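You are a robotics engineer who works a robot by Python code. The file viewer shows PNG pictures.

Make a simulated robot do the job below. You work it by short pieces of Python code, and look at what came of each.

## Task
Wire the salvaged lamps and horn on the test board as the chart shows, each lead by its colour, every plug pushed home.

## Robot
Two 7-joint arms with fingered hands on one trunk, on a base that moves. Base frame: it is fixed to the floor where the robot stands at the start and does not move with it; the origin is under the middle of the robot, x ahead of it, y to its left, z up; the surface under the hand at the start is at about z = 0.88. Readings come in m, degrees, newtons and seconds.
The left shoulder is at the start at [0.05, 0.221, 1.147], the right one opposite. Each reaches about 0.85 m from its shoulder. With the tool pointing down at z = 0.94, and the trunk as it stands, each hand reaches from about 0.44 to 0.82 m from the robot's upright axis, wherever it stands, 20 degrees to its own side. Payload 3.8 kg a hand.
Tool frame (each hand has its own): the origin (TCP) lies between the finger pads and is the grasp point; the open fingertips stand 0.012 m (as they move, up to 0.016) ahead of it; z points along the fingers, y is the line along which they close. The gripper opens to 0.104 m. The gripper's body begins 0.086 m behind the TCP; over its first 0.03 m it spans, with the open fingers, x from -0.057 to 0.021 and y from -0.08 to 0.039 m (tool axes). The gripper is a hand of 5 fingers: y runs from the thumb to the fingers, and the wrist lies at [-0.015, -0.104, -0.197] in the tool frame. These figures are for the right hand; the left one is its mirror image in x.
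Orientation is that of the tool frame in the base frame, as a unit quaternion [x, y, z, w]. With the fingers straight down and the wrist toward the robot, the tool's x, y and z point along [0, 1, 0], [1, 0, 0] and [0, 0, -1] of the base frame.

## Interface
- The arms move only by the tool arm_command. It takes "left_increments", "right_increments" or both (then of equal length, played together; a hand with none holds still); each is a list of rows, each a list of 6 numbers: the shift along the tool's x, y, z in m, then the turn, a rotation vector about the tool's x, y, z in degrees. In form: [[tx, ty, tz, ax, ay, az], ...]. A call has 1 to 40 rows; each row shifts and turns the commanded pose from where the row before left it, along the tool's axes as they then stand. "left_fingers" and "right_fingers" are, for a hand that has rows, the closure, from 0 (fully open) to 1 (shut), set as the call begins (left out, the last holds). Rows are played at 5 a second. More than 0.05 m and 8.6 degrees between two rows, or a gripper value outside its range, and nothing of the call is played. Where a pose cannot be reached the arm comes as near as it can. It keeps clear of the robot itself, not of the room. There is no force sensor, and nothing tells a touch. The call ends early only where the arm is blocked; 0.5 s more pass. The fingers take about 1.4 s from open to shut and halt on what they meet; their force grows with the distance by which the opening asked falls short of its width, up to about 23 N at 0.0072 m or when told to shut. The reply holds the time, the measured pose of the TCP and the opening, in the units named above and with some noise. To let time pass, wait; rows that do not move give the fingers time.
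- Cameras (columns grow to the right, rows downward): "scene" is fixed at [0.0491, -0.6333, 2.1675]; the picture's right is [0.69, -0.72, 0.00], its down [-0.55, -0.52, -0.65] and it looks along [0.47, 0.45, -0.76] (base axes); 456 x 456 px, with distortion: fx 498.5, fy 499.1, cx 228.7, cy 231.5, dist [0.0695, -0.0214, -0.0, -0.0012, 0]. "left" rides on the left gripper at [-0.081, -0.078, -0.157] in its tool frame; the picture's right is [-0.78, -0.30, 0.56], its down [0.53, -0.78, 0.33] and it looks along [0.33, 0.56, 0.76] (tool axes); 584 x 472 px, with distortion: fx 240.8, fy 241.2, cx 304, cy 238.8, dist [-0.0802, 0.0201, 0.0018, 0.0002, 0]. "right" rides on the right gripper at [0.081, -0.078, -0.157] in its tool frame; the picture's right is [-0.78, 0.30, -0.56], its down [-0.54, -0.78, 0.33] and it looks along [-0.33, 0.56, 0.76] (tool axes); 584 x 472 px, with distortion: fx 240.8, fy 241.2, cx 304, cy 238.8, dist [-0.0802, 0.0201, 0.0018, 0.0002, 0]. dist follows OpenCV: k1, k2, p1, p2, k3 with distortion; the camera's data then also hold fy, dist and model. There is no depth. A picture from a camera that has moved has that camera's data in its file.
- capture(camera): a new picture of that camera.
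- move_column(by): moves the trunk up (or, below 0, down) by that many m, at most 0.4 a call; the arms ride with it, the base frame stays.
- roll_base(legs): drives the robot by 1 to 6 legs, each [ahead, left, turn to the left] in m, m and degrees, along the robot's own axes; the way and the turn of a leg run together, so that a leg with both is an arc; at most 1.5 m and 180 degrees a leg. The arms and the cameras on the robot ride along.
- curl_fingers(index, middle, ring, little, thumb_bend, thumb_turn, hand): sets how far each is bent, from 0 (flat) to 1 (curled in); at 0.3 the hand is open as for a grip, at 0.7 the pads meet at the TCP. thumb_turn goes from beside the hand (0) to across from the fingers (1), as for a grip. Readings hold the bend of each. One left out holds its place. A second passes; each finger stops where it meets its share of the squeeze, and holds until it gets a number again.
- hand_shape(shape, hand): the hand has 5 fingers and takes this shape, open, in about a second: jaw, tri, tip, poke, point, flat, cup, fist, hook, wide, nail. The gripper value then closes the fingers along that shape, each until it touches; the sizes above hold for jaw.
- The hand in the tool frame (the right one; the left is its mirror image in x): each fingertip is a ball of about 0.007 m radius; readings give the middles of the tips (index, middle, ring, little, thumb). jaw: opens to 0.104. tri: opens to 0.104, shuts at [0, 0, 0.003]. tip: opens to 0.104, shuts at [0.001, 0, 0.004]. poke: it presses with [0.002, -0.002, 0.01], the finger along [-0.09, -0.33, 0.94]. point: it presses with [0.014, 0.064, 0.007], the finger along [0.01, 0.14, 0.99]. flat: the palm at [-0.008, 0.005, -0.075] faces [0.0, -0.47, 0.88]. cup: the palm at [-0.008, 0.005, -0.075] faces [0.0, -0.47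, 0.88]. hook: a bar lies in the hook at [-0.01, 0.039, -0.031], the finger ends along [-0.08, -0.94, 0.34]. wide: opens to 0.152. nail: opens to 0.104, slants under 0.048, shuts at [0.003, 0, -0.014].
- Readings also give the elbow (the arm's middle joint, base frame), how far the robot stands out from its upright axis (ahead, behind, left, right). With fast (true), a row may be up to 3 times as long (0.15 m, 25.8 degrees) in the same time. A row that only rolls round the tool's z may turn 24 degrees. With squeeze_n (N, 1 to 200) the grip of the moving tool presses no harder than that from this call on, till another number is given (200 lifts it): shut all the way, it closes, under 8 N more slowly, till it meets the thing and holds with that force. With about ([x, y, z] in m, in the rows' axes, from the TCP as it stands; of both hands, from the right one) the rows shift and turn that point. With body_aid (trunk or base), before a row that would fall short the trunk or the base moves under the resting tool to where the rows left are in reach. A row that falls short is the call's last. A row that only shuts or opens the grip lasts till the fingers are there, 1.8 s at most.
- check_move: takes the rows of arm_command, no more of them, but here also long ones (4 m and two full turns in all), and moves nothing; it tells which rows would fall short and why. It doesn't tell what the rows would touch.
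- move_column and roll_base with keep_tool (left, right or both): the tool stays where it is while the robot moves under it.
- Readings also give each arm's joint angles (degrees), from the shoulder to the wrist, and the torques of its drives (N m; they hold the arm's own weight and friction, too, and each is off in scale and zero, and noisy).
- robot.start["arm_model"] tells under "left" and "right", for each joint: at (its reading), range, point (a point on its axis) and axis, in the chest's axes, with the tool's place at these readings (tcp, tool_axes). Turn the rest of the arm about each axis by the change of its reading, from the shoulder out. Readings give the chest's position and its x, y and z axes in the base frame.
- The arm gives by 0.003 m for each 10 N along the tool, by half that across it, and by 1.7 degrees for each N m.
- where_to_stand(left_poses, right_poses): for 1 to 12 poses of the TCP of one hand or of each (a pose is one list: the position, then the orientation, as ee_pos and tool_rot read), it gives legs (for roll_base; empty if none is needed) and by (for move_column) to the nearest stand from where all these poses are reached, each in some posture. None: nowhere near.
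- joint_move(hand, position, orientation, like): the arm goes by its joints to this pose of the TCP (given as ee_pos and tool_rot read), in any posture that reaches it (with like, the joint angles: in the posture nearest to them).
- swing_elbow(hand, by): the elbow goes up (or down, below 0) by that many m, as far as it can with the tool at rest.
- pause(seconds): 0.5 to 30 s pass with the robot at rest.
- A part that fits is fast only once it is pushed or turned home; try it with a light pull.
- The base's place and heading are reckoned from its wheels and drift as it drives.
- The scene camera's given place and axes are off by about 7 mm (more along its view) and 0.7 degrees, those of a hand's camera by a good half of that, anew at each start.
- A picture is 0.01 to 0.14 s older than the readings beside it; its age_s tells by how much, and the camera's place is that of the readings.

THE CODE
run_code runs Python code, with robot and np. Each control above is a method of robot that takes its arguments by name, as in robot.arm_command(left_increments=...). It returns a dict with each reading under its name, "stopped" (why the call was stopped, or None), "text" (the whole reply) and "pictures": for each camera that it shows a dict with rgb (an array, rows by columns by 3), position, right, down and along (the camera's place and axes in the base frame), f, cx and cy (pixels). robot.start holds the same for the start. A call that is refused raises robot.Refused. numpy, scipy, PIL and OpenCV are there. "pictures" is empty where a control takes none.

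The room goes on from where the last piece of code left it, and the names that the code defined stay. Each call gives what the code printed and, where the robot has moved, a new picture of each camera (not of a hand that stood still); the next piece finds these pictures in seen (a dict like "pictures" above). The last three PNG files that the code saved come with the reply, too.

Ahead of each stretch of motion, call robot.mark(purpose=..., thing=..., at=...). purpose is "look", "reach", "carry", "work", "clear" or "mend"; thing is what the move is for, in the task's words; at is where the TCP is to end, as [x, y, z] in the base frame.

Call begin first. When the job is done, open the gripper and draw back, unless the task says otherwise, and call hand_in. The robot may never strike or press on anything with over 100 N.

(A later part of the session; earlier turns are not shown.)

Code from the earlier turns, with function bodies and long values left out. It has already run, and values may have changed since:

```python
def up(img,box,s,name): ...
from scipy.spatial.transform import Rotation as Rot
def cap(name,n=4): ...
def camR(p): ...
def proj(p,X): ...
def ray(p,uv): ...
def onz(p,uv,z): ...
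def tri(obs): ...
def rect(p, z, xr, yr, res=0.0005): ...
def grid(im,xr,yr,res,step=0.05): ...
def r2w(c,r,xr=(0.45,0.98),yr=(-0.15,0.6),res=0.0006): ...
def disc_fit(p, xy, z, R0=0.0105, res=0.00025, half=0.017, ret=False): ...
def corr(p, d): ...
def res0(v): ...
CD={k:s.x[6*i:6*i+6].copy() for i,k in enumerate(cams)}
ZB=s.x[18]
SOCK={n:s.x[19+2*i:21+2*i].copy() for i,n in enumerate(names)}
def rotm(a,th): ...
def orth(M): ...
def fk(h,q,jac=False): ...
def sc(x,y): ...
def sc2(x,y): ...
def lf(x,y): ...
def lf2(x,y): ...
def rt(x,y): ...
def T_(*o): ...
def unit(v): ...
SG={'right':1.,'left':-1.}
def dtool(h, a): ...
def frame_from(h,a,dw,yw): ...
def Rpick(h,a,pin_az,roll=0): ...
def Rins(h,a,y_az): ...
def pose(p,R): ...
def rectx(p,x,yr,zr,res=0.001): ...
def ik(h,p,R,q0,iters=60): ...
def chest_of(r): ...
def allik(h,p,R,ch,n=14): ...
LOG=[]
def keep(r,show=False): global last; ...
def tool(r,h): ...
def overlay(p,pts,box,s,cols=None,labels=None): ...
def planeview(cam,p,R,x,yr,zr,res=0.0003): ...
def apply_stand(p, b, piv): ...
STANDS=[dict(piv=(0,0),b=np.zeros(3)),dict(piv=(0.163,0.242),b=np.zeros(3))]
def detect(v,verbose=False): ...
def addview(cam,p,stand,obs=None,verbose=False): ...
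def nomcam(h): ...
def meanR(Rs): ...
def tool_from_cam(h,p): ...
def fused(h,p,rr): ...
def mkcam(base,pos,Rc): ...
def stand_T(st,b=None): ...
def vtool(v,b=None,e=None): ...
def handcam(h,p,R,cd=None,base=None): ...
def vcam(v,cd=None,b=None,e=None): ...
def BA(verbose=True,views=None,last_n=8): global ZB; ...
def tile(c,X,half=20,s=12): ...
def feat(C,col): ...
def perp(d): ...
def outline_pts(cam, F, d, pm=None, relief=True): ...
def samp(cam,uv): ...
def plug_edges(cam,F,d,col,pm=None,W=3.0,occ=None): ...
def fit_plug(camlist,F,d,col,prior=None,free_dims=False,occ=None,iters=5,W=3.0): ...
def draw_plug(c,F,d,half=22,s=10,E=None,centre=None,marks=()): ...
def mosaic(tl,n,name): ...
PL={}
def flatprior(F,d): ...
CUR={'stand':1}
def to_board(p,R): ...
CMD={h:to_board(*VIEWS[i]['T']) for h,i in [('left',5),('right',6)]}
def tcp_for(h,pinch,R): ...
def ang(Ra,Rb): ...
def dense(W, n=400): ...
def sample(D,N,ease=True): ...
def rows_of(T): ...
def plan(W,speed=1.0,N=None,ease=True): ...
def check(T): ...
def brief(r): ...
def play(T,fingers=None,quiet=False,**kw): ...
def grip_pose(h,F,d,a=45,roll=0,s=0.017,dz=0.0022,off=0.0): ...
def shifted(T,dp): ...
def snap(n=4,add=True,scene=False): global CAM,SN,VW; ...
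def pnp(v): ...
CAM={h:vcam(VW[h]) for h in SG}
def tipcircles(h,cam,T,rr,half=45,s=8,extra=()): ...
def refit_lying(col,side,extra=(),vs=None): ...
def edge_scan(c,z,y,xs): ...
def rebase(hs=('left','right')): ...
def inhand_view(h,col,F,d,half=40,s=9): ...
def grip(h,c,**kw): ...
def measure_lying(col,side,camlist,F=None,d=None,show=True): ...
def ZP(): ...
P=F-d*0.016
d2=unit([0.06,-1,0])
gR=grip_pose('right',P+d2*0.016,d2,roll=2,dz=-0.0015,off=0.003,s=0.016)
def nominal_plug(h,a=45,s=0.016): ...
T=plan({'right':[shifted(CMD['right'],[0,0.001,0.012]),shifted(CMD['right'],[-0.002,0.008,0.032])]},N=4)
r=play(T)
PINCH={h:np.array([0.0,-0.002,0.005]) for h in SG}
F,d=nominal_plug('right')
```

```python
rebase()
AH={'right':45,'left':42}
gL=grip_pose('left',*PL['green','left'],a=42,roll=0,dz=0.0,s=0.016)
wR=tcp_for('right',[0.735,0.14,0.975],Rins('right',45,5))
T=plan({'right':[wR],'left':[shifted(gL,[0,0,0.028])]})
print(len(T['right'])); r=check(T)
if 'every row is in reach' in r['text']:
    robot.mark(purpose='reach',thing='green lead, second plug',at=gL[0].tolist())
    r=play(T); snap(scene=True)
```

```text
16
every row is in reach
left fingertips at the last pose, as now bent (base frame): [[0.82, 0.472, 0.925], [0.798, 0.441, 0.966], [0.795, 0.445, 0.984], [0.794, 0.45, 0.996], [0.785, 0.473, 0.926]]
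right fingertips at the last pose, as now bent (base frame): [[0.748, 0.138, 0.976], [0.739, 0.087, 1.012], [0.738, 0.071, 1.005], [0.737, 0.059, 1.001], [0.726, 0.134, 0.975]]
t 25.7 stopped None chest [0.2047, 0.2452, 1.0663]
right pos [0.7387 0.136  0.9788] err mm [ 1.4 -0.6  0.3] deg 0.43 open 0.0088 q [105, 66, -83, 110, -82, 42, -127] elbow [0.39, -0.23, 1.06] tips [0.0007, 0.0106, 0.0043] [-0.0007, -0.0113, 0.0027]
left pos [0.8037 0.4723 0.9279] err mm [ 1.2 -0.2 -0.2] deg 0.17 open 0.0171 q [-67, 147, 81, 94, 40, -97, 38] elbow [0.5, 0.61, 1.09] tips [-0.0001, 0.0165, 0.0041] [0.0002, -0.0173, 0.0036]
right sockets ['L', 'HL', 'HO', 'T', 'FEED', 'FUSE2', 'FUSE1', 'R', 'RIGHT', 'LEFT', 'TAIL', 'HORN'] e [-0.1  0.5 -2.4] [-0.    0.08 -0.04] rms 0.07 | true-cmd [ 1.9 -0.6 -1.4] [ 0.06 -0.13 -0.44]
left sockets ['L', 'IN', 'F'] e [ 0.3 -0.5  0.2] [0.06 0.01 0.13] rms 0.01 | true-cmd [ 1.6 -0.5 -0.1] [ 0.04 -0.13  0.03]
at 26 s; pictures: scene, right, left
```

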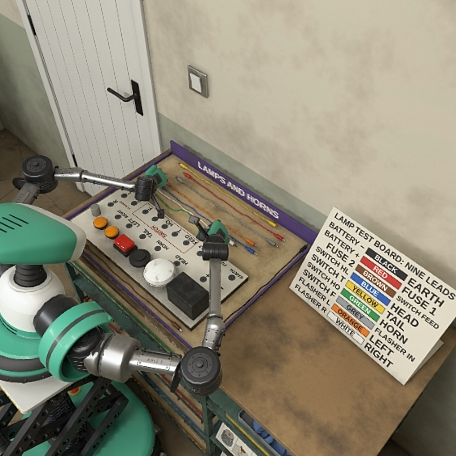

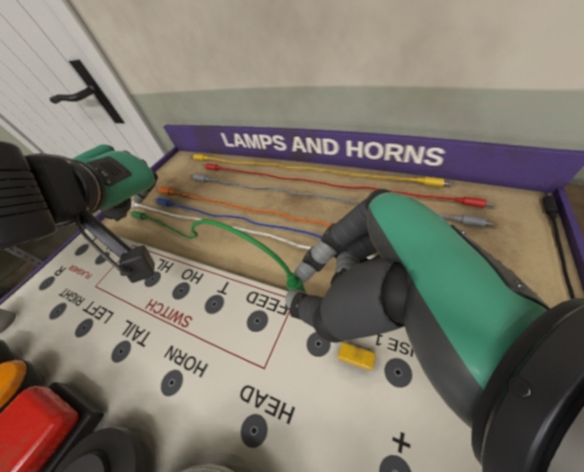

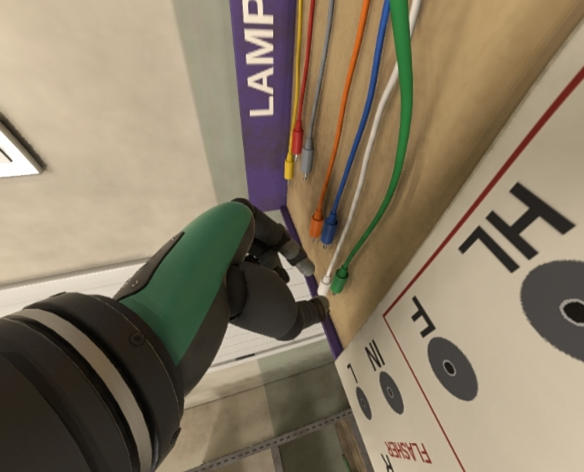

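```python
BA(last_n=5)
CAM={h:vcam(VW[h]) for h in SG}; CAM['scene']=corr(SN['scene'],CD['scene'])
tl=measure_lying('green','left',[CAM['left'],CAM['right']],PL['green','left'][0]+[0,0,0])
mosaic(tl,2,'a.png')
up(SN['right']['rgb'],(60,110,360,350),4,'b.png')
rebase()
gL=grip_pose('left',*PL['green','left'],a=42,roll=0,dz=0.0,s=0.016)
iL=tcp_for('left',[*SOCK['HO'],ZB+0.05],Rins('left',42,0))
T=plan({'left':[gL,shifted(gL,[0,0,0.03]),iL]}); r=check(T)
```

```text
cost 49.5 nobs 260 ZB 0.9123 0.0005
scene [ 3.1  0.3 -7.6] [0.25 0.13 0.16] sd [3.2 3.3 3.1]
left [-2.7 -0.4 -6.1] [0.11 0.17 0.47] sd [0.9 1.4 1.1]
right [-0.3  2.2  8. ] [-0.12  0.23 -0.15] sd [0.9 1.4 1. ]
[array([-0.0001,  0.0009,  0.0011]), array([0.0005, 0.0019, 0.0016])]
left 4 [-0.2 -0.  -0.2] [ 0.   -0.    0.01] rms 0.01
right 2 [0.2 0.3 0.6] [-0.09  0.02 -0.01] rms 0.03
left 4 [-0.2 -0.  -0.2] [0. 0. 0.] rms 0.01
right 12 [-0.2  0.3 -0.9] [-0.01  0.02 -0.04] rms 0.04
left 3 [ 0.2 -0.2  0.6] [0.05 0.03 0.05] rms 0.02
green left [0.8071 0.5008 0.8972] az 89.8 moved [5.8 8.5 0.6] [40, 40] [0.19 0.5  0.15 0.56 0.24] 0.19
left hand would fall short: row 2 (row 2: joint 1, 2 at its end (1 is at the shoulder); short by 0.011 m and 1.0 degrees; another posture of the arm reaches the last pose; with body_aid the robot looks for a place from which the rows are in reach)
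left fingertips at the last pose, as now bent (base frame): [[0.733, 0.29, 0.962], [0.712, 0.331, 0.994], [0.709, 0.349, 0.99], [0.708, 0.361, 0.986], [0.698, 0.291, 0.963]]
at 26 s; pictures: scene, a.png, b.png
```

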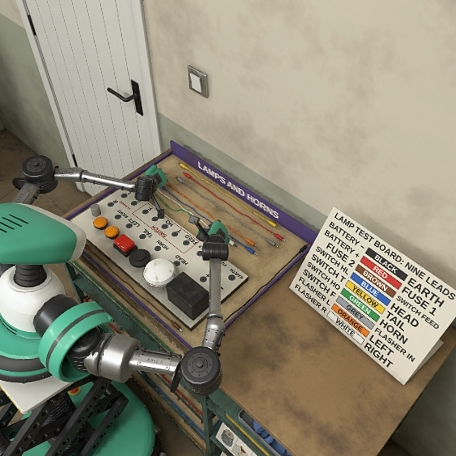

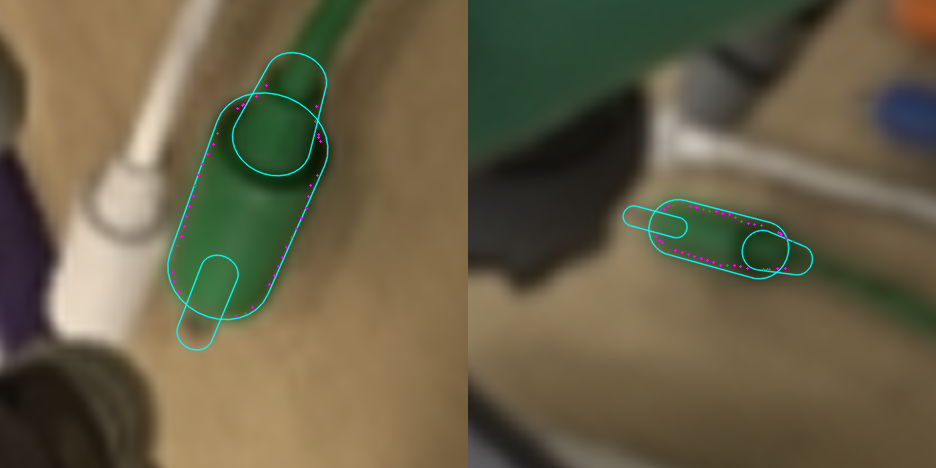

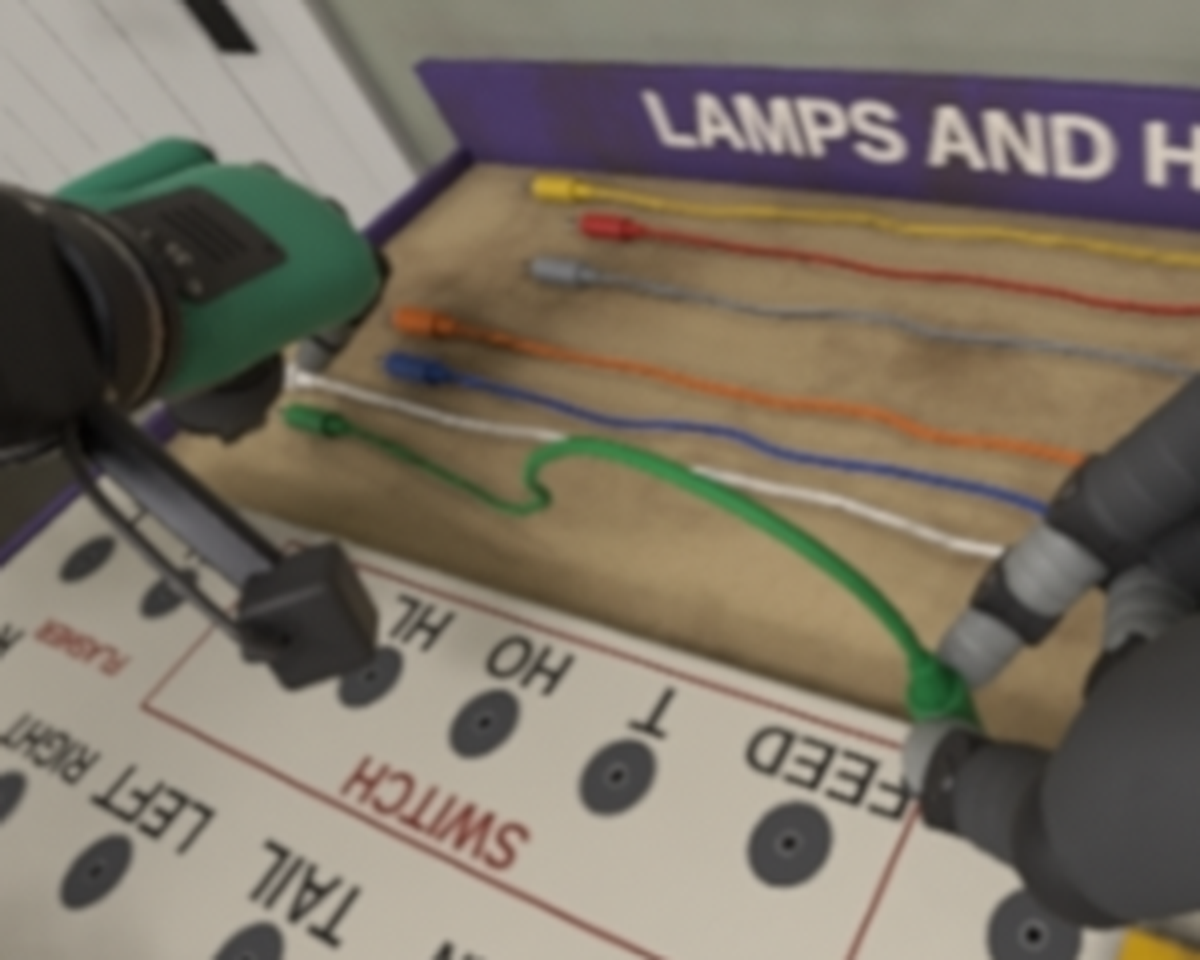

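```python
def from_board(p,R):
    Rz,t=stand_T(STANDS[CUR['stand']]); return Rz.T@(p-t),Rz.T@R
ch=chest_of(LOG[-1]); cp,cR=ch
def ikw(h,T,q0):
    p,R=from_board(*T); return ik(h,cR.T@(p-cp),cR.T@R,np.array(q0,float),200)
q0=np.radians(LOG[-1]['left_joint angles'])
for nm,A,B in [('a',tcp_for('left',[0.76,0.56,1.03],Rpick('left',60,90)),tcp_for('left',[0.80,0.49,1.01],Rpick('left',50,90))),
               ('b',tcp_for('left',[0.80,0.50,1.02],Rpick('left',45,90)),tcp_for('left',[0.80,0.50,1.02],Rpick('left',45,90)))]:
    qa,e=ikw('left',A,q0); print(nm,'from',np.degrees(qa).round(),e)
    for mg,qb,el in allik('left',*from_board(*B),ch,24):
        if qb[5]>0 or qb[1]>1.57: continue
        P=np.array([cR@fk('left',qa+(qb-qa)*t)[0]+cp for t in np.linspace(0,1,21)])
        print(round(mg),np.degrees(qb).round(),el.round(2),'sweep',P.min(0).round(2),P.max(0).round(2))
```

```text
a from [-58. 126.  94. 100.  58. -95.  29.] 0.0
13 [ 114.   36.  -84.   90.   45. -102.   30.] [0.49 0.62 1.1 ] sweep [0.6  0.48 0.87] [0.8  0.87 1.07]
10 [ 107.   35.  -74.   90.   38. -105.   25.] [0.5  0.61 1.08] sweep [0.59 0.48 0.87] [0.8  0.87 1.08]
8 [  69.  -15.   -3.   90.  -45. -101.  -30.] [0.49 0.39 0.92] sweep [0.46 0.48 0.77] [0.8  1.01 1.11]
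7 [ 155.   21. -140.   90.   83.  -71.   44.] [0.44 0.55 1.26] sweep [0.64 0.39 0.84] [0.8  0.81 1.05]
6 [  99.   32.  -64.   90.   29. -109.   20.] [0.5  0.6  1.05] sweep [0.58 0.48 0.87] [0.8  0.89 1.08]
4 [  93.   29.  -55.   90.   21. -111.   14.] [0.51 0.59 1.02] sweep [0.57 0.48 0.86] [0.8  0.9  1.08]
3 [ 69. -20.   2.  90. -52. -97. -34.] [0.48 0.37 0.92] sweep [0.45 0.48 0.76] [0.8  1.02 1.12]
2 [  85.   22.  -42.   90.    7. -113.    5.] [0.51 0.56 0.98] sweep [0.56 0.48 0.85] [0.8  0.92 1.09]
2 [  79.   16.  -33.   90.   -4. -113.   -3.] [0.51 0.53 0.96] sweep [0.54 0.48 0.84] [0.8  0.94 1.09]
1 [ 70. -22.   4.  90. -54. -96. -35.] [0.48 0.36 0.93] sweep [0.44 0.48 0.75] [0.8  1.02 1.12]
b from [ -59.  144.   87.   90.   47. -100.   30.] 0.0
15 [ 122.   36.  -94.   90.   48. -100.   30.] [0.48 0.61 1.13] sweep [0.56 0.49 0.87] [0.8  0.92 1.13]
9 [  69.  -14.   -4.   90.  -48. -100.  -33.] [0.49 0.4  0.92] sweep [0.45 0.49 0.79] [0.8  1.03 1.16]
9 [ 109.   35.  -77.   90.   36. -106.   23.] [0.5  0.61 1.08] sweep [0.56 0.49 0.88] [0.8  0.93 1.13]
4 [  96.   30.  -60.   90.   21. -111.   13.] [0.51 0.59 1.03] sweep [0.54 0.49 0.88] [0.8  0.94 1.14]
4 [  96.   30.  -59.   90.   20. -111.   13.] [0.51 0.59 1.03] sweep [0.54 0.49 0.88] [0.8  0.94 1.14]
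2 [  89.   26.  -49.   90.   11. -113.    6.] [0.51 0.57 1.  ] sweep [0.53 0.49 0.87] [0.8  0.95 1.14]
2 [  80.   16.  -34.   90.   -7. -113.   -7.] [0.51 0.53 0.96] sweep [0.51 0.49 0.85] [0.8  0.97 1.15]
2 [  86.   24.  -45.   90.    6. -113.    3.] [0.51 0.57 0.99] sweep [0.53 0.49 0.87] [0.8  0.96 1.14]
1 [ 69. -22.   3.  90. -56. -94. -37.] [0.48 0.36 0.92] sweep [0.43 0.49 0.77] [0.8  1.04 1.17]
1 [  82.   19.  -38.   90.   -2. -114.   -3.] [0.51 0.55 0.97] sweep [0.52 0.49 0.86] [0.8  0.96 1.14]
at 26 s; pictures: none, as the robot has not moved
```

```python
robot.mark(purpose='mend',thing='left arm posture for the green lead',at=[0.78,0.53,1.02])
A=tcp_for('left',[0.70,0.61,1.04],Rpick('left',65,90))
T=plan({'left':[shifted(CMD['left'],[-0.01,0.015,0.05]),A]}); r=check(T)
if 'every row is in reach' in r['text']:
    r=play(T)
    qa=np.radians(r['left_joint angles']); ch=chest_of(r); cp,cR=ch
    for B in [tcp_for('left',[0.78,0.53,1.03],Rpick('left',58,90)),tcp_for('left',[0.72,0.59,1.04],Rpick('left',65,90))]:
      for mg,qb,el in allik('left',*from_board(*B),ch,24):
        if qb[5]>0 or qb[1]>1.57 or mg<5: continue
        P=np.array([cR@fk('left',qa+(qb-qa)*t)[0]+cp for t in np.linspace(0,1,21)])
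        print(round(mg),np.degrees(qb).round(),el.round(2),'sweep',P.min(0).round(2),P.max(0).round(2))
```

```text
every row is in reach
left fingertips at the last pose, as now bent (base frame): [[0.718, 0.607, 1.04], [0.697, 0.594, 1.09], [0.694, 0.604, 1.105], [0.693, 0.613, 1.115], [0.683, 0.607, 1.041]]
t 27.9 stopped None chest [0.2043, 0.2454, 1.0662]
right pos [0.7383 0.1362 0.9775] err mm [-1.   0.1 -1.2] deg 0.18 open 0.0064 q [105, 66, -83, 110, -83, 42, -126] elbow [0.39, -0.23, 1.06] tips [0.0007, 0.0106, 0.0043] [-0.0011, -0.0106, 0.0031]
left pos [0.7006 0.6071 1.043 ] err mm [-1.4 -0.8 -1.5] deg 0.33 open 0.0171 q [-42, 111, 81, 112, 68, -91, 29] elbow [0.35, 0.73, 1.12] tips [-0.0001, 0.0165, 0.0041] [0.0002, -0.0173, 0.0036]
9 [  73.  -13.    5.   95.  -40. -106.  -35.] [0.5  0.41 0.93] sweep [0.52 0.52 0.83] [0.78 0.94 1.08]
6 [  73.   -8.    1.   95.  -35. -109.  -32.] [0.5  0.43 0.93] sweep [0.53 0.52 0.84] [0.78 0.93 1.08]
6 [  74.  -17.    9.   95.  -45. -103.  -38.] [0.5  0.38 0.94] sweep [0.52 0.52 0.82] [0.78 0.95 1.09]
5 [  89.   54.  -40.  107.   46. -110.   17.] [0.43 0.69 1.03] sweep [0.62 0.59 0.98] [0.72 0.78 1.06]
at 28 s; pictures: scene, left
```

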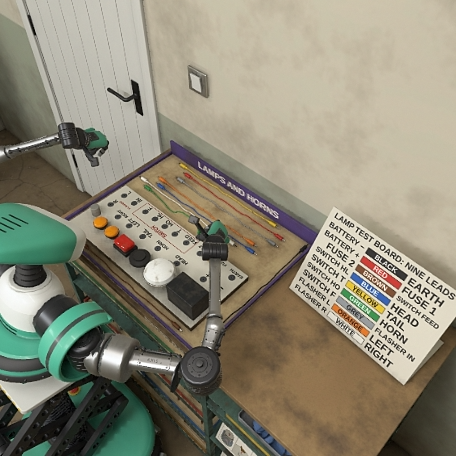

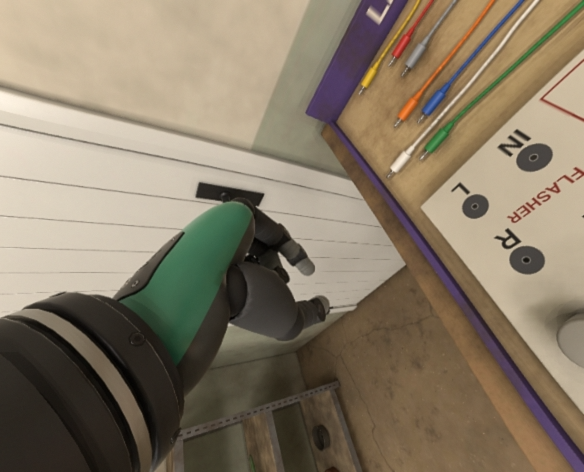

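```python
def jmove(h,T,like):
    p,R=from_board(*T)
    r=keep(robot.joint_move(hand=h,position=p.tolist(),orientation=Rot.from_matrix(R).as_quat().tolist(),like=[float(x) for x in like]))
    CMD[h]=T; brief(r); return r
B=tcp_for('left',[0.78,0.53,1.01],Rpick('left',58,90))
qb,e=ikw('left',B,np.radians([122,42,-92,95,50,-100,33])); print(np.degrees(qb).round(),e)
try:
    r=jmove('left',B,np.degrees(qb))
except robot.Refused as ex: print('refused',ex)
```

```text
[120.  47. -89.  97.  55. -95.  32.] 0.0
t 33.1 stopped None chest [0.2056, 0.2458, 1.0642]
right pos [0.7385 0.1362 0.9773] err mm [-0.8  0.1 -1.4] deg 0.18 open 0.0064 q [107, 66, -84, 110, -82, 42, -126] elbow [0.39, -0.23, 1.06] tips [0.0007, 0.0106, 0.0043] [-0.0011, -0.0106, 0.0031]
left pos [0.7828 0.5272 1.0153] err mm [ 0.8 -0.2  1.1] deg 0.33 open 0.0171 q [-20, 148, 38, 97, 85, -67, 43] elbow [0.4, 0.61, 1.25] tips [-0.0001, 0.0165, 0.0041] [0.0002, -0.0173, 0.0036]
at 33 s; pictures: scene, left
```

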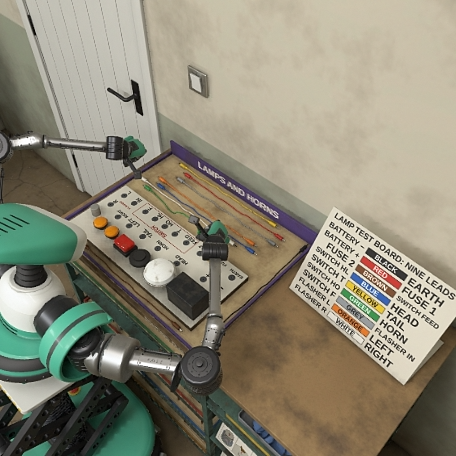

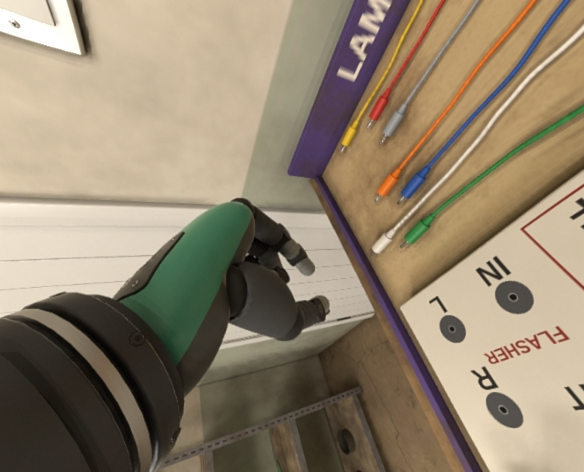

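```python
qa=np.radians(LOG[-1]['left_joint angles']); ch=chest_of(LOG[-1]); cp,cR=ch
def sweep(h,qa,qb,n=15):
    P=np.array([cR@fk(h,qa+(qb-qa)*t)[0]+cp for t in np.linspace(0,1,n)])
    a,b=P[0],P[-1]; u=b-a; t=np.clip((P-a)@u/(u@u+1e-9),0,1); dev=np.linalg.norm(P-a-t[:,None]*u,axis=1).max()
    return dev,min(a[2],b[2])-P[:,2].min(),P
out=[]
for x,y,z,a in [(0.62,0.66,1.04,85),(0.66,0.64,1.04,80),(0.66,0.66,1.04,70),(0.70,0.62,1.04,75),(0.70,0.66,1.04,75),(0.72,0.6,1.04,80),(0.74,0.58,1.03,85),(0.66,0.70,1.04,65),(0.6,0.7,1.05,75)]:
    B=tcp_for('left',[x,y,z],Rpick('left',a,90))
    for q1 in [60,90,120,145]:
        qb,e=ikw('left',B,np.radians([q1,70,30-q1,105,65,-95,28]))
        if e>0 or qb[1]>np.radians(84): continue
        dev,sink,P=sweep('left',qa,qb); print((x,y,z,a),np.degrees(qb).round(),'dev',round(dev,3),'sink',round(sink,3),P.min(0).round(2),P.max(0).round(2))
```

```text
(0.66, 0.64, 1.04, 80) [  74.   72.  -20.  112.   68. -102.   20.] dev 0.138 sink 0.0 [0.63 0.52 1.01] [0.78 0.77 1.09]
(0.66, 0.64, 1.04, 80) [ 97.  80. -49. 112.  76. -93.  23.] dev 0.165 sink 0.0 [0.61 0.52 1.01] [0.78 0.79 1.1 ]
(0.66, 0.64, 1.04, 80) [126.  82. -81. 112.  79. -89.  24.] dev 0.203 sink 0.007 [0.59 0.52 1.01] [0.78 0.82 1.11]
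(0.66, 0.64, 1.04, 80) [ 151.   82. -107.  112.   81.  -86.   24.] dev 0.228 sink 0.027 [0.57 0.52 0.99] [0.78 0.85 1.12]
(0.66, 0.66, 1.04, 70) [  75.   72.  -24.  114.   61. -103.   15.] dev 0.134 sink 0.0 [0.62 0.52 1.01] [0.78 0.78 1.1 ]
(0.66, 0.66, 1.04, 70) [ 99.  80. -52. 114.  68. -96.  19.] dev 0.161 sink 0.0 [0.6  0.52 1.01] [0.78 0.81 1.11]
(0.66, 0.66, 1.04, 70) [127.  82. -83. 114.  71. -92.  21.] dev 0.196 sink 0.012 [0.58 0.52 1.  ] [0.78 0.83 1.11]
(0.66, 0.66, 1.04, 70) [ 152.   81. -108.  114.   74.  -89.   22.] dev 0.22 sink 0.033 [0.56 0.52 0.98] [0.78 0.85 1.12]
(0.7, 0.62, 1.04, 75) [  82.   61.  -29.  107.   56. -106.   18.] dev 0.202 sink 0.007 [0.63 0.52 1.01] [0.78 0.8  1.1 ]
(0.7, 0.62, 1.04, 75) [100.  70. -53. 107.  66. -97.  23.] dev 0.215 sink 0.011 [0.62 0.52 1.  ] [0.78 0.81 1.1 ]
(0.7, 0.62, 1.04, 75) [126.  73. -82. 107.  73. -90.  26.] dev 0.239 sink 0.027 [0.6  0.52 0.99] [0.78 0.83 1.11]
(0.7, 0.62, 1.04, 75) [ 147.   73. -107.  107.   78.  -84.   27.] dev 0.257 sink 0.046 [0.59 0.52 0.97] [0.78 0.85 1.11]
(0.7, 0.66, 1.04, 75) [  80.   65.  -27.  104.   59. -102.   13.] dev 0.173 sink 0.0 [0.63 0.52 1.01] [0.78 0.81 1.1 ]
(0.7, 0.66, 1.04, 75) [ 99.  74. -52. 104.  68. -94.  17.] dev 0.191 sink 0.003 [0.62 0.52 1.01] [0.78 0.83 1.11]
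(0.7, 0.66, 1.04, 75) [126.  77. -83. 104.  74. -88.  19.] dev 0.22 sink 0.021 [0.59 0.52 0.99] [0.78 0.85 1.11]
(0.7, 0.66, 1.04, 75) [ 148.   76. -108.  104.   78.  -83.   21.] dev 0.239 sink 0.043 [0.58 0.52 0.97] [0.78 0.86 1.12]
(0.72, 0.6, 1.04, 80) [  84.   57.  -30.  103.   57. -105.   20.] dev 0.233 sink 0.015 [0.63 0.52 1.  ] [0.78 0.81 1.1 ]
(0.72, 0.6, 1.04, 80) [100.  66. -53. 103.  67. -96.  25.] dev 0.242 sink 0.017 [0.63 0.52 1.  ] [0.78 0.82 1.1 ]
(0.72, 0.6, 1.04, 80) [124.  70. -82. 103.  76. -87.  28.] dev 0.262 sink 0.033 [0.61 0.52 0.98] [0.78 0.83 1.1 ]
(0.72, 0.6, 1.04, 80) [ 145.   69. -107.  103.   81.  -81.   29.] dev 0.278 sink 0.05 [0.6  0.52 0.96] [0.78 0.85 1.11]
(0.74, 0.58, 1.03, 85) [  83.   53.  -30.  100.   57. -103.   22.] dev 0.26 sink 0.028 [0.64 0.52 0.99] [0.78 0.82 1.09]
(0.74, 0.58, 1.03, 85) [ 99.  63. -53. 100.  68. -93.  27.] dev 0.266 sink 0.029 [0.63 0.52 0.99] [0.78 0.82 1.1 ]
(0.74, 0.58, 1.03, 85) [122.  67. -82. 100.  78. -84.  30.] dev 0.285 sink 0.043 [0.62 0.52 0.97] [0.78 0.84 1.1 ]
(0.74, 0.58, 1.03, 85) [ 142.   66. -106.  100.   84.  -77.   31.] dev 0.298 sink 0.059 [0.61 0.52 0.96] [0.78 0.85 1.1 ]
(0.66, 0.7, 1.04, 65) [ 73.  77. -24. 113.  60. -99.  10.] dev 0.11 sink 0.0 [0.62 0.52 1.01] [0.78 0.8  1.1 ]
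(0.66, 0.7, 1.04, 65) [ 98.  83. -53. 113.  65. -94.  13.] dev 0.142 sink 0.0 [0.6  0.52 1.01] [0.78 0.82 1.11]
(0.66, 0.7, 1.04, 65) [ 153.   84. -110.  113.   69.  -89.   15.] dev 0.207 sink 0.033 [0.55 0.52 0.98] [0.78 0.87 1.13]
at 33 s; pictures: none, as the robot has not moved
```

```python
B=tcp_for('left',[0.675,0.64,1.04],Rpick('left',76,90))
qb,e=ikw('left',B,np.radians([70,70,-20,105,65,-95,28])); print(np.degrees(qb).round(),e,sweep('left',qa,qb)[:2])
try:
    r=jmove('left',B,np.degrees(qb))
    T=plan({'left':[shifted(gL,[-0.01,0.02,0.07]),shifted(gL,[0,0,0.025]),gL]}); r=check(T)
except robot.Refused as ex: print('refused',ex)
```

```text
[  78.   68.  -25.  111.   62. -104.   18.] 0.0 (np.float64(0.15840818737479753), np.float64(0.0))
t 36.9 stopped None chest [0.2052, 0.2453, 1.0671]
right pos [0.7385 0.1364 0.9773] err mm [-0.8  0.3 -1.4] deg 0.18 open 0.0064 q [107, 66, -85, 110, -82, 41, -126] elbow [0.39, -0.23, 1.07] tips [0.0007, 0.0106, 0.0043] [-0.0023, -0.0123, 0.0033]
left pos [0.6777 0.6376 1.0444] err mm [ 0.7 -1.2 -0.5] deg 0.33 open 0.0171 q [81, 71, -31, 111, 65, -101, 19] elbow [0.35, 0.74, 1.04] tips [-0.0001, 0.0165, 0.0041] [0.0002, -0.0173, 0.0036]
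every row is in reach
left fingertips at the last pose, as now bent (base frame): [[0.826, 0.481, 0.898], [0.805, 0.449, 0.939], [0.802, 0.453, 0.957], [0.801, 0.457, 0.969], [0.791, 0.48, 0.899]]
at 37 s; pictures: scene, left
```

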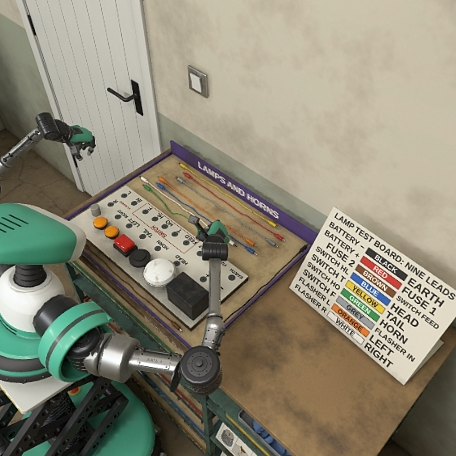

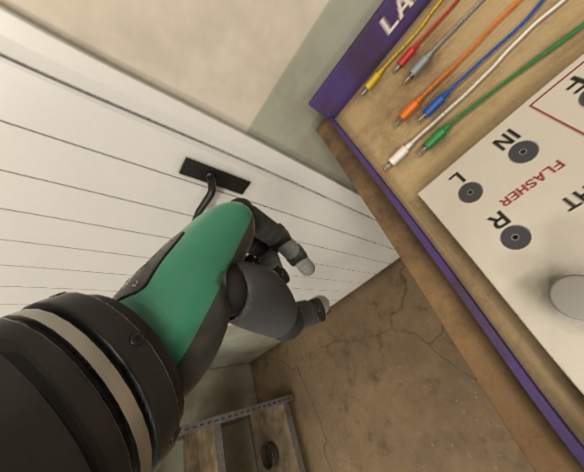

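```python
robot.mark(purpose='reach',thing='green lead, second plug',at=gL[0].tolist())
T=plan({'left':[shifted(gL,[-0.015,0.025,0.07]),shifted(gL,[0,0,0.022])]})
r=play(T); snap()
tl=measure_lying('green','left',[CAM['left'],CAM['right']])
F,d=nominal_plug('right'); tl.append(draw_plug(CAM['right'],F,d,26,9))
mosaic(tl,3,'a.png')
```

```text
t 39.3 stopped None chest [0.2064, 0.2443, 1.0645]
right pos [0.7385 0.1361 0.9775] err mm [-0.8  0.  -1.2] deg 0.18 open 0.0079 q [107, 66, -84, 110, -82, 42, -126] elbow [0.39, -0.23, 1.07] tips [0.0007, 0.0106, 0.0043] [-0.0015, -0.0111, 0.0036]
left pos [0.8087 0.4804 0.923 ] err mm [-0.4 -0.6  0.1] deg 0.17 open 0.0171 q [90, 31, -70, 91, 18, -106, 23] elbow [0.5, 0.59, 1.0] tips [-0.0001, 0.0165, 0.0041] [0.0002, -0.0173, 0.0036]
right sockets ['L', 'IN', 'F', 'HL', 'HO', 'T', 'FEED', 'FUSE2', 'FUSE1', 'R', 'RIGHT', 'LEFT', 'TAIL', 'HORN'] e [ 0.1 -0.   0.6] [-0.09 -0.02 -0.12] rms 0.06 | true-cmd [-0.3  0.6 -0.6] [-0.05  0.06 -0.  ]
left sockets ['L', 'IN', 'F'] e [ 0.6 -0.6  0.6] [ 0.07  0.02 -0.1 ] rms 0.05 | true-cmd [ 0.5 -1.4  0.5] [ 0.21 -0.06 -0.19]
green left [0.8055 0.5004 0.8973] az 89.4 moved [-1.6 -0.3  0.1] [40, 40] [0.15 0.44 0.1  0.54 0.25] 0.18
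at 39 s; pictures: scene, left, a.png
```

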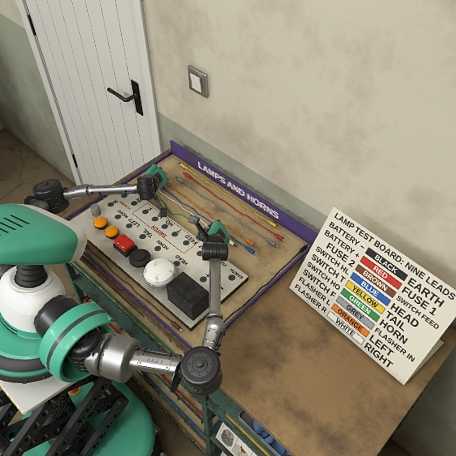

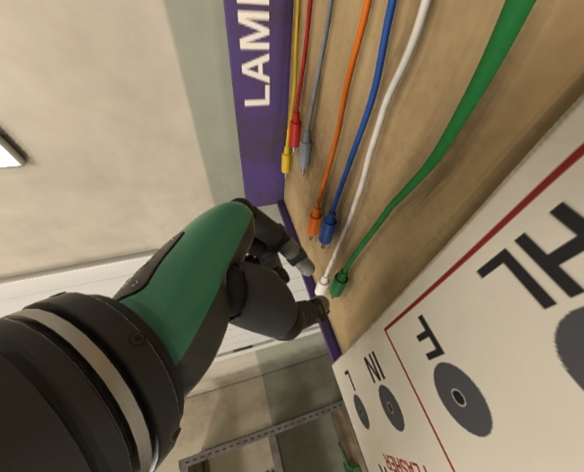

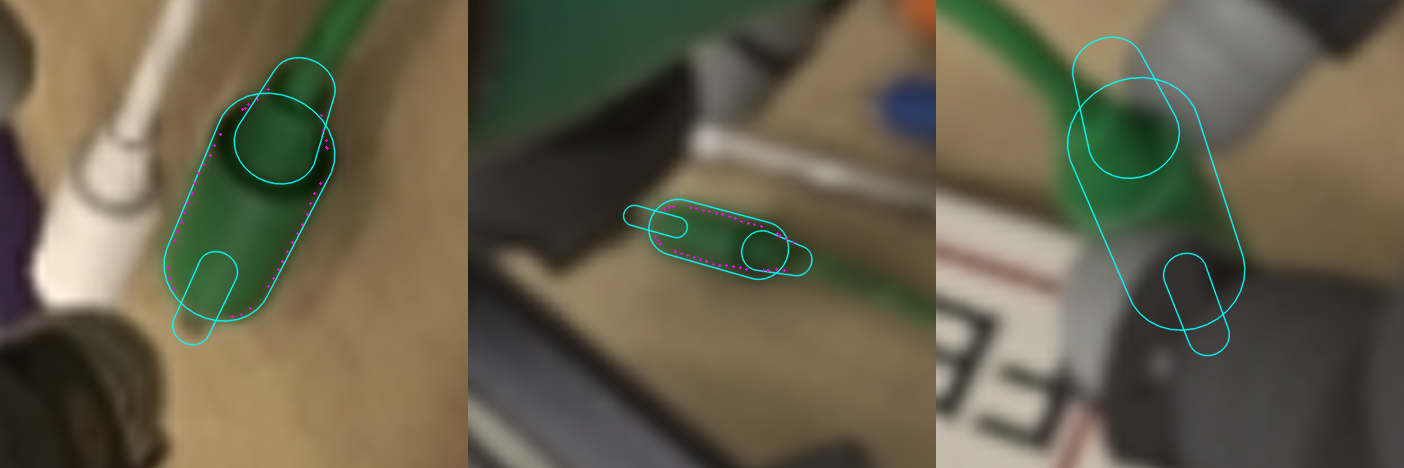

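```python
r=keep(robot.swing_elbow(hand='left',by=0.09)); brief(r)
snap(add=False); rebase(['left'])
gL=grip_pose('left',*PL['green','left'],a=42,roll=1,dz=-0.0008,s=0.015,off=-0.0012)
T=plan({'left':[gL]},N=4)
r=play(T,{'left':0.85},squeeze_n=10)
snap(add=False); print(r['left_bend'],r['left_joint torques'])
F,d=PL['green','left']
mosaic([inhand_view('left','green',F,d),draw_plug(CAM['right'],F,d,20,18)],2,'a.png')
```

```text
t 40.6 stopped None chest [0.2056, 0.2461, 1.0652]
right pos [0.7388 0.1363 0.977 ] err mm [-0.5  0.2 -1.7] deg 0.18 open 0.0082 q [107, 66, -84, 110, -82, 41, -126] elbow [0.39, -0.23, 1.06] tips [0.0014, 0.0105, 0.0042] [-0.0015, -0.0111, 0.0036]
left pos [0.8087 0.4809 0.9227] err mm [-0.4 -0.1 -0.2] deg 0.07 open 0.0171 q [112, 33, -99, 91, 40, -97, 38] elbow [0.5, 0.6, 1.09] tips [-0.0001, 0.0165, 0.0041] [0.0002, -0.0173, 0.0036]
right sockets ['L', 'IN', 'F', 'HL', 'HO', 'T', 'FEED', 'FUSE2', 'FUSE1', 'R', 'RIGHT', 'LEFT', 'TAIL', 'HORN'] e [-0.1 -0.1  0.8] [-0.08 -0.01 -0.11] rms 0.05 | true-cmd [-0.4  0.7 -0.7] [-0.04  0.07  0.01]
left sockets ['L', 'IN', 'F'] e [ 0.4 -0.6  0.7] [ 0.05  0.02 -0.04] rms 0.01 | true-cmd [ 0.2 -1.   0.4] [ 0.11 -0.02 -0.11]
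t 42.4 stopped None chest [0.206, 0.2455, 1.067]
right pos [0.7381 0.136  0.9777] err mm [-1.2 -0.1 -1. ] deg 0.08 open 0.0091 q [107, 66, -84, 110, -82, 41, -126] elbow [0.39, -0.23, 1.06] tips [0.0008, 0.0109, 0.0033] [-0.0015, -0.0111, 0.0036]
left pos [0.8061 0.4818 0.9009] err mm [-0.   0.1  0.8] deg 0.44 open 0.0147 q [110, 34, -99, 93, 37, -96, 41] elbow [0.5, 0.6, 1.08] tips [0.0, 0.0157, 0.0041] [0.0014, -0.0149, 0.0031]
right sockets ['L', 'IN', 'F', 'HO', 'T', 'FEED', 'FUSE2', 'FUSE1', 'R', 'RIGHT', 'LEFT', 'TAIL', 'HORN'] e [ 0.1 -0.   0.5] [-0.09  0.05 -0.08] rms 0.06 | true-cmd [-0.7  0.6 -0.5] [-0.04  0.05  0.01]
left sockets ['IN', 'F'] e [-0.  -0.2  0.8] [0.04 0.03 0.02] rms 0.01 | true-cmd [0.2 0.1 1.1] [-0.2  -0.04  0.26]
[0.63, 0.93, 0.95, 0.96, 0.65, 1.0] [13.35, -0.68, 6.59, -1.08, -0.45, -0.18, 0.07]
at 42 s; pictures: scene, left, a.png
```

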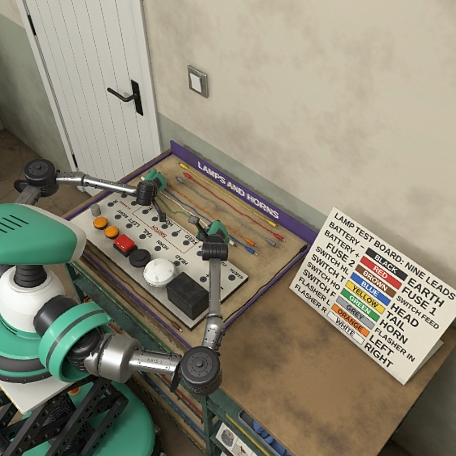

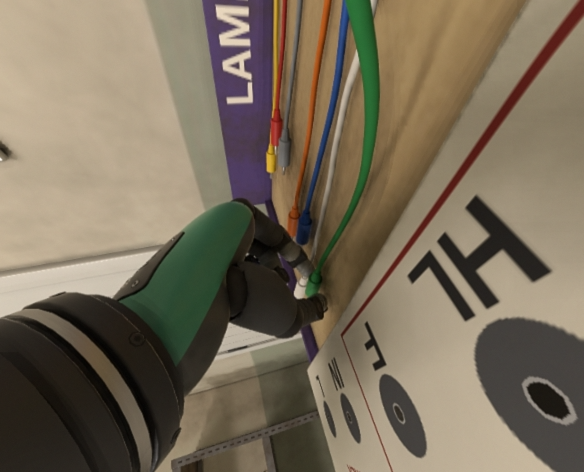

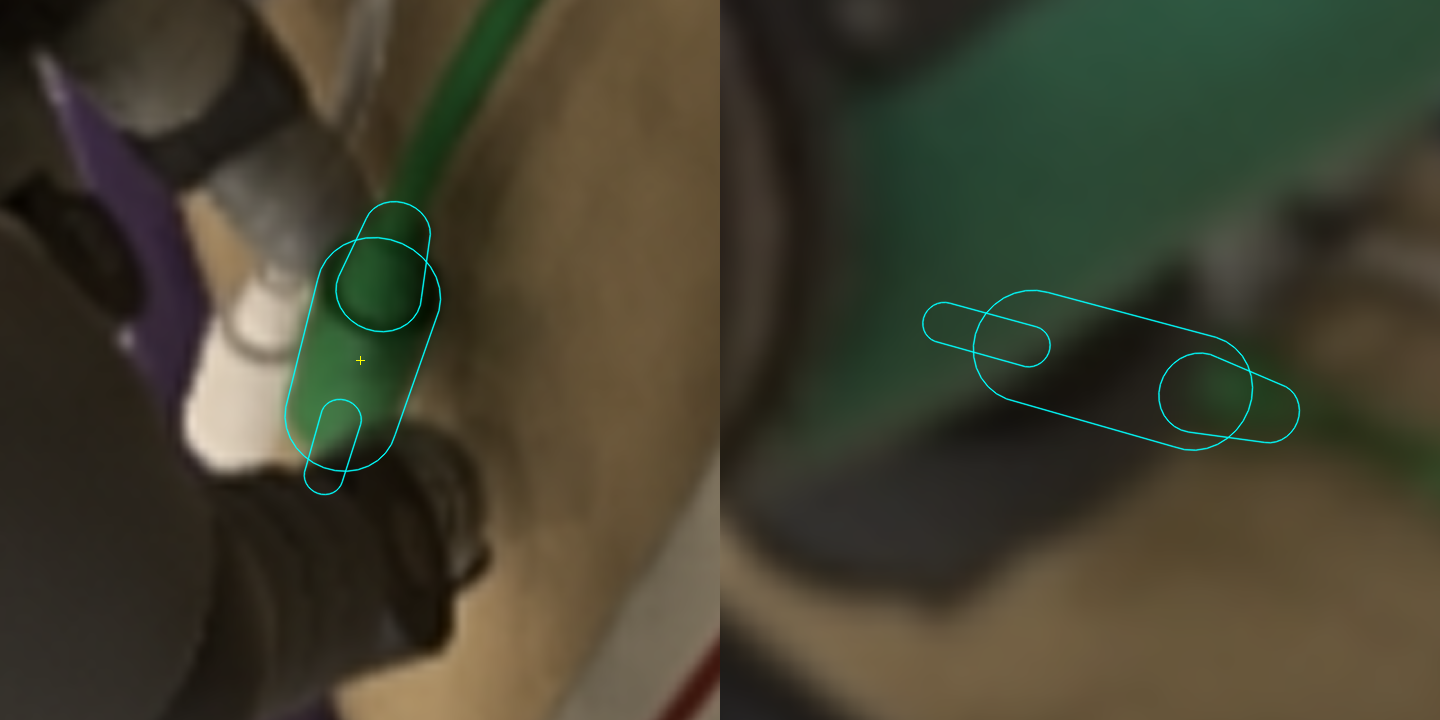

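```python
r=grip('left',1.0,squeeze_n=10)
HS=[]
def chain(pts,n=3):
    for (a,ra),(b,rb) in zip(pts[:-1],pts[1:]):
        for t in np.linspace(0,1,n+1): HS.append((np.array(a)*(1-t)+np.array(b)*t,ra*(1-t)+rb*t,NM))
NM='thumb'; chain([((0,-.015,.004),.008),((0,-.022,-.016),.010),((0,-.032,-.05),.012),((0,-.032,-.09),.016)])
NM='index'; chain([((0,.011,.004),.007),((.002,.022,-.006),.007),((.004,.035,-.022),.008),((.008,.028,-.062),.010)])
NM='middle'; chain([((-.011,.028,-.062),.009),((-.011,.026,-.024),.008),((-.010,0,-.027),.0075),((-.009,-.004,-.047),.007)])
NM='ring'; chain([((-.028,.026,-.064),.009),((-.027,.023,-.028),.008),((-.026,-.003,-.034),.0075),((-.025,-.007,-.055),.007)])
NM='little'; chain([((-.045,.020,-.072),.009),((-.043,.018,-.039),.008),((-.039,-.004,-.043),.0075),((-.037,-.008,-.062),.007)])
NM='palm'
for x in (-.044,-.025,-.007,.010): chain([((x,.022,-.075),.013),((x,-.040,-.12),.015)],5)
NM='wrist'; chain([((-.015,-.055,-.135),.035),((-.015,-.104,-.197),.05)])
NM='camera'; chain([((.084,-.084,-.165),.019),((.02,-.085,-.17),.008)])
HP=np.array([s[0] for s in HS]); HR=np.array([s[1] for s in HS]); HN=np.array([s[2] for s in HS])
def hand_pts(h,T): return (HP*[SG[h],1,1])@T[1].T+T[0]
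def sd_box(P,lo,hi):
    q=np.maximum(np.array(lo)-P,P-np.array(hi)); return np.linalg.norm(np.maximum(q,0),axis=1)+np.minimum(q.max(1),0)
def sd_cyl(P,c,r,z0,z1):
    q=np.c_[np.linalg.norm(P[:,:2]-c,axis=1)-r,np.maximum(z0-P[:,2],P[:,2]-z1)]; return np.linalg.norm(np.maximum(q,0),axis=1)+np.minimum(q.max(1),0)
WIRED=set(); CORDS={}
def obstacles():
    Z=ZB; Fl=ZB-0.0205
    O={'board':lambda P:sd_box(P,[.506,-.052,.8],[.7543,.542,Z]),'tray':lambda P:sd_box(P,[.445,-.7,.8],[1.03,.60,Fl]),
       'wall':lambda P:sd_box(P,[1.003,-.12,.8],[1.01,.575,Fl+.062]),'room':lambda P:1.035-P[:,0],
       'battery':lambda P:sd_box(P,[.529,-.043,.8],[.597,.065,Z+.071]),'headlamp':lambda P:sd_cyl(P,[.556,.141],.054,.8,Z+.046),
       'horn':lambda P:sd_cyl(P,[.562,.235],.037,.8,Z+.034),'tail':lambda P:sd_box(P,[.538,.276,.8],[.590,.342,Z+.036]),
       'indL':lambda P:sd_cyl(P,[.564,.379],.024,.8,Z+.033),'indR':lambda P:sd_cyl(P,[.564,.438],.024,.8,Z+.033),'can':lambda P:sd_cyl(P,[.592,.501],.015,.8,Z+.037),
       'fuse':lambda P:sd_box(P,[.709,.072,.8],[.721,.103,Z+.012]),
       'chart':lambda P:np.maximum(P[:,1]+.16,((0.82+(P[:,2]-.885)*.56)-P[:,0])*.87)}
    for n in WIRED: O['plug '+n]=lambda P,n=n:np.minimum(sd_cyl(P,SOCK[n],.0055,.8,Z+.027),sd_cyl(P,SOCK[n],.0035,.8,Z+.038))
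    for n,C in CORDS.items(): O['cord '+n]=lambda P,C=C:np.linalg.norm(P[:,None]-C[None],axis=2).min(1)-.002
    return O
def clearance(h,Ts,top=4,skip=()):
    if isinstance(Ts,tuple): Ts=[Ts]
    P=np.vstack([hand_pts(h,T) for T in Ts]); Rr=np.tile(HR,len(Ts)); out=[]
    for n,f in obstacles().items():
        if n in skip: continue
        d=f(P)-Rr; i=np.argmin(d); out.append((round(float(d[i]*1e3)),n,str(HN[i%len(HR)]))+((int(i//len(HR)),) if len(Ts)>1 else ()))
    return sorted(out)[:top]
def hands_gap(T):
    best=(9,)
    for i,(a,b) in enumerate(zip(T['left'],T['right'])):
        D=np.linalg.norm(hand_pts('left',a)[:,None]-hand_pts('right',b)[None],axis=2)-HR[:,None]-HR[None]; k=np.unravel_index(D.argmin(),D.shape)
        best=min(best,(round(float(D.min()),3),i,str(HN[k[0]]),str(HN[k[1]])))
    return best
def ins_nom(h,n,yaz,up=0.0,s=0.017): return tcp_for(h,[*SOCK[n],ZB+s+up],Rins(h,AH[h],yaz))
for y in [0,15,30]: print(y,clearance('right',ins_nom('right','HORN',y)),clearance('left',ins_nom('left','HO',-y)))
```

```text
t 43.1 stopped None chest [0.2061, 0.2453, 1.067]
right pos [0.7382 0.1358 0.9775] err mm [-1.1 -0.3 -1.2] deg 0.18 open 0.0091 q [107, 66, -84, 110, -82, 41, -126] elbow [0.39, -0.23, 1.06] tips [0.0008, 0.0109, 0.0033] [-0.0015, -0.0111, 0.0036]
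left pos [0.8067 0.4817 0.9018] err mm [0.6 0.  1.7] deg 0.26 open 0.0004 q [110, 34, -99, 92, 37, -96, 41] elbow [0.5, 0.61, 1.08] tips [0.0, 0.0114, 0.0057] [0.0013, -0.0109, 0.0038]
0 [(6, 'headlamp', 'palm'), (8, 'horn', 'thumb'), (10, 'board', 'thumb'), (26, 'battery', 'wrist')] [(10, 'board', 'thumb'), (30, 'tray', 'thumb'), (72, 'indR', 'wrist'), (73, 'indL', 'wrist')]
15 [(10, 'board', 'thumb'), (14, 'headlamp', 'thumb'), (14, 'horn', 'thumb'), (19, 'battery', 'wrist')] [(10, 'board', 'thumb'), (30, 'tray', 'thumb'), (84, 'can', 'wrist'), (89, 'indR', 'wrist')]
30 [(10, 'board', 'thumb'), (18, 'horn', 'thumb'), (22, 'headlamp', 'thumb'), (27, 'battery', 'wrist')] [(10, 'board', 'thumb'), (30, 'tray', 'thumb'), (105, 'can', 'wrist'), (105, 'tail', 'thumb')]
at 43 s; pictures: scene, left
```

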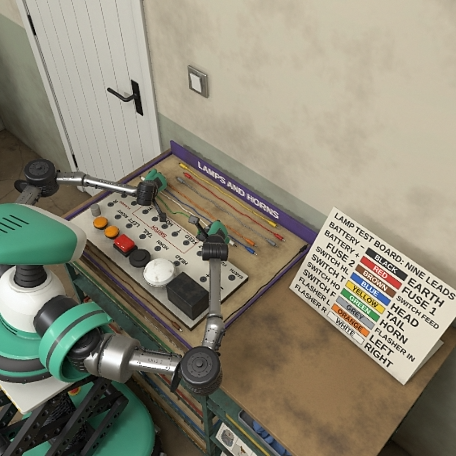

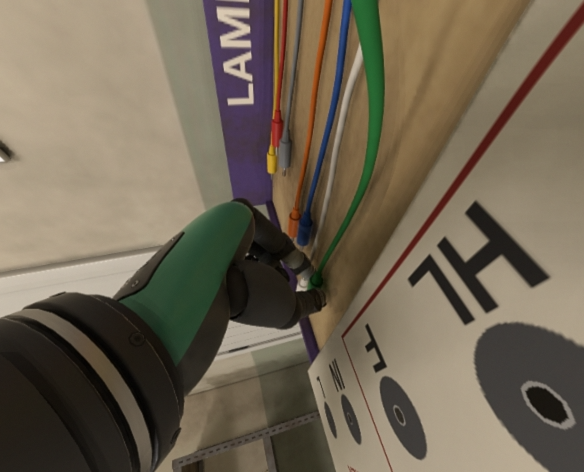

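```python
hL=ins_nom('left','HO',0,up=0.028); hR=ins_nom('right','HORN',12,up=0.030)
mid=tcp_for('left',[0.765,0.40,0.985],Rpick('left',85,90))
T=plan({'left':[shifted(CMD['left'],[0,-0.002,0.025]),mid,hL],'right':[tcp_for('right',[0.685,0.19,0.985],Rins('right',45,9)),hR]},speed=0.9)
print(len(T['left']),clearance('left',T['left'][2:]),clearance('right',T['right']),hands_gap(T)); r=check(T)
if 'every row is in reach' in r['text']:
    robot.mark(purpose='carry',thing='green lead',at=hL[0].tolist())
    r=play(T); snap(scene=True)
```

```text
18 [(24, 'tray', 'thumb', 0), (28, 'board', 'thumb', 0), (95, 'indL', 'wrist', 15), (96, 'tail', 'thumb', 15)] [(19, 'horn', 'thumb', 17), (33, 'headlamp', 'thumb', 17), (40, 'board', 'thumb', 17), (46, 'battery', 'wrist', 17)] (0.056, 17, 'thumb', 'index')
every row is in reach
left fingertips at the last pose, as now bent (base frame): [[0.729, 0.289, 0.957], [0.713, 0.331, 0.99], [0.71, 0.349, 0.986], [0.709, 0.361, 0.981], [0.706, 0.291, 0.957]]
right fingertips at the last pose, as now bent (base frame): [[0.645, 0.236, 0.96], [0.643, 0.185, 0.995], [0.645, 0.168, 0.989], [0.645, 0.156, 0.985], [0.625, 0.229, 0.959]]
t 46.9 stopped None chest [0.2059, 0.2449, 1.0639]
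right pos [0.6372 0.2322 0.9631] err mm [-0.8 -0.9  0.2] deg 0.27 open 0.0091 q [109, 64, -87, 129, -98, 39, -105] elbow [0.4, -0.22, 1.07] tips [0.0008, 0.0109, 0.0033] [-0.0015, -0.0111, 0.0036]
left pos [0.717  0.2957 0.9613] err mm [-0.3  0.9  0.3] deg 0.35 open 0.0021 q [90, 56, -66, 118, 71, -53, 78] elbow [0.42, 0.69, 1.02] tips [-0.0012, 0.0101, 0.0057] [0.0006, -0.0109, 0.003]
right sockets ['L', 'IN', 'F', 'HL', 'HO', 'R', 'RIGHT', 'LEFT', 'TAIL'] e [-0.2  1.5  0.8] [-0.05 -0.02  0.01] rms 0.06 | true-cmd [-1.   0.6  0.2] [-0.1  -0.29  0.07]
left sockets ['T', 'FEED', 'FUSE2', 'LEFT', 'TAIL', 'HORN'] e [-0.1 -0.1 -0.3] [-0.07  0.02 -0.05] rms 0.09 | true-cmd [-0.3  0.6  0.1] [-0.09  0.37  0.1 ]
at 47 s; pictures: scene, right, left
```

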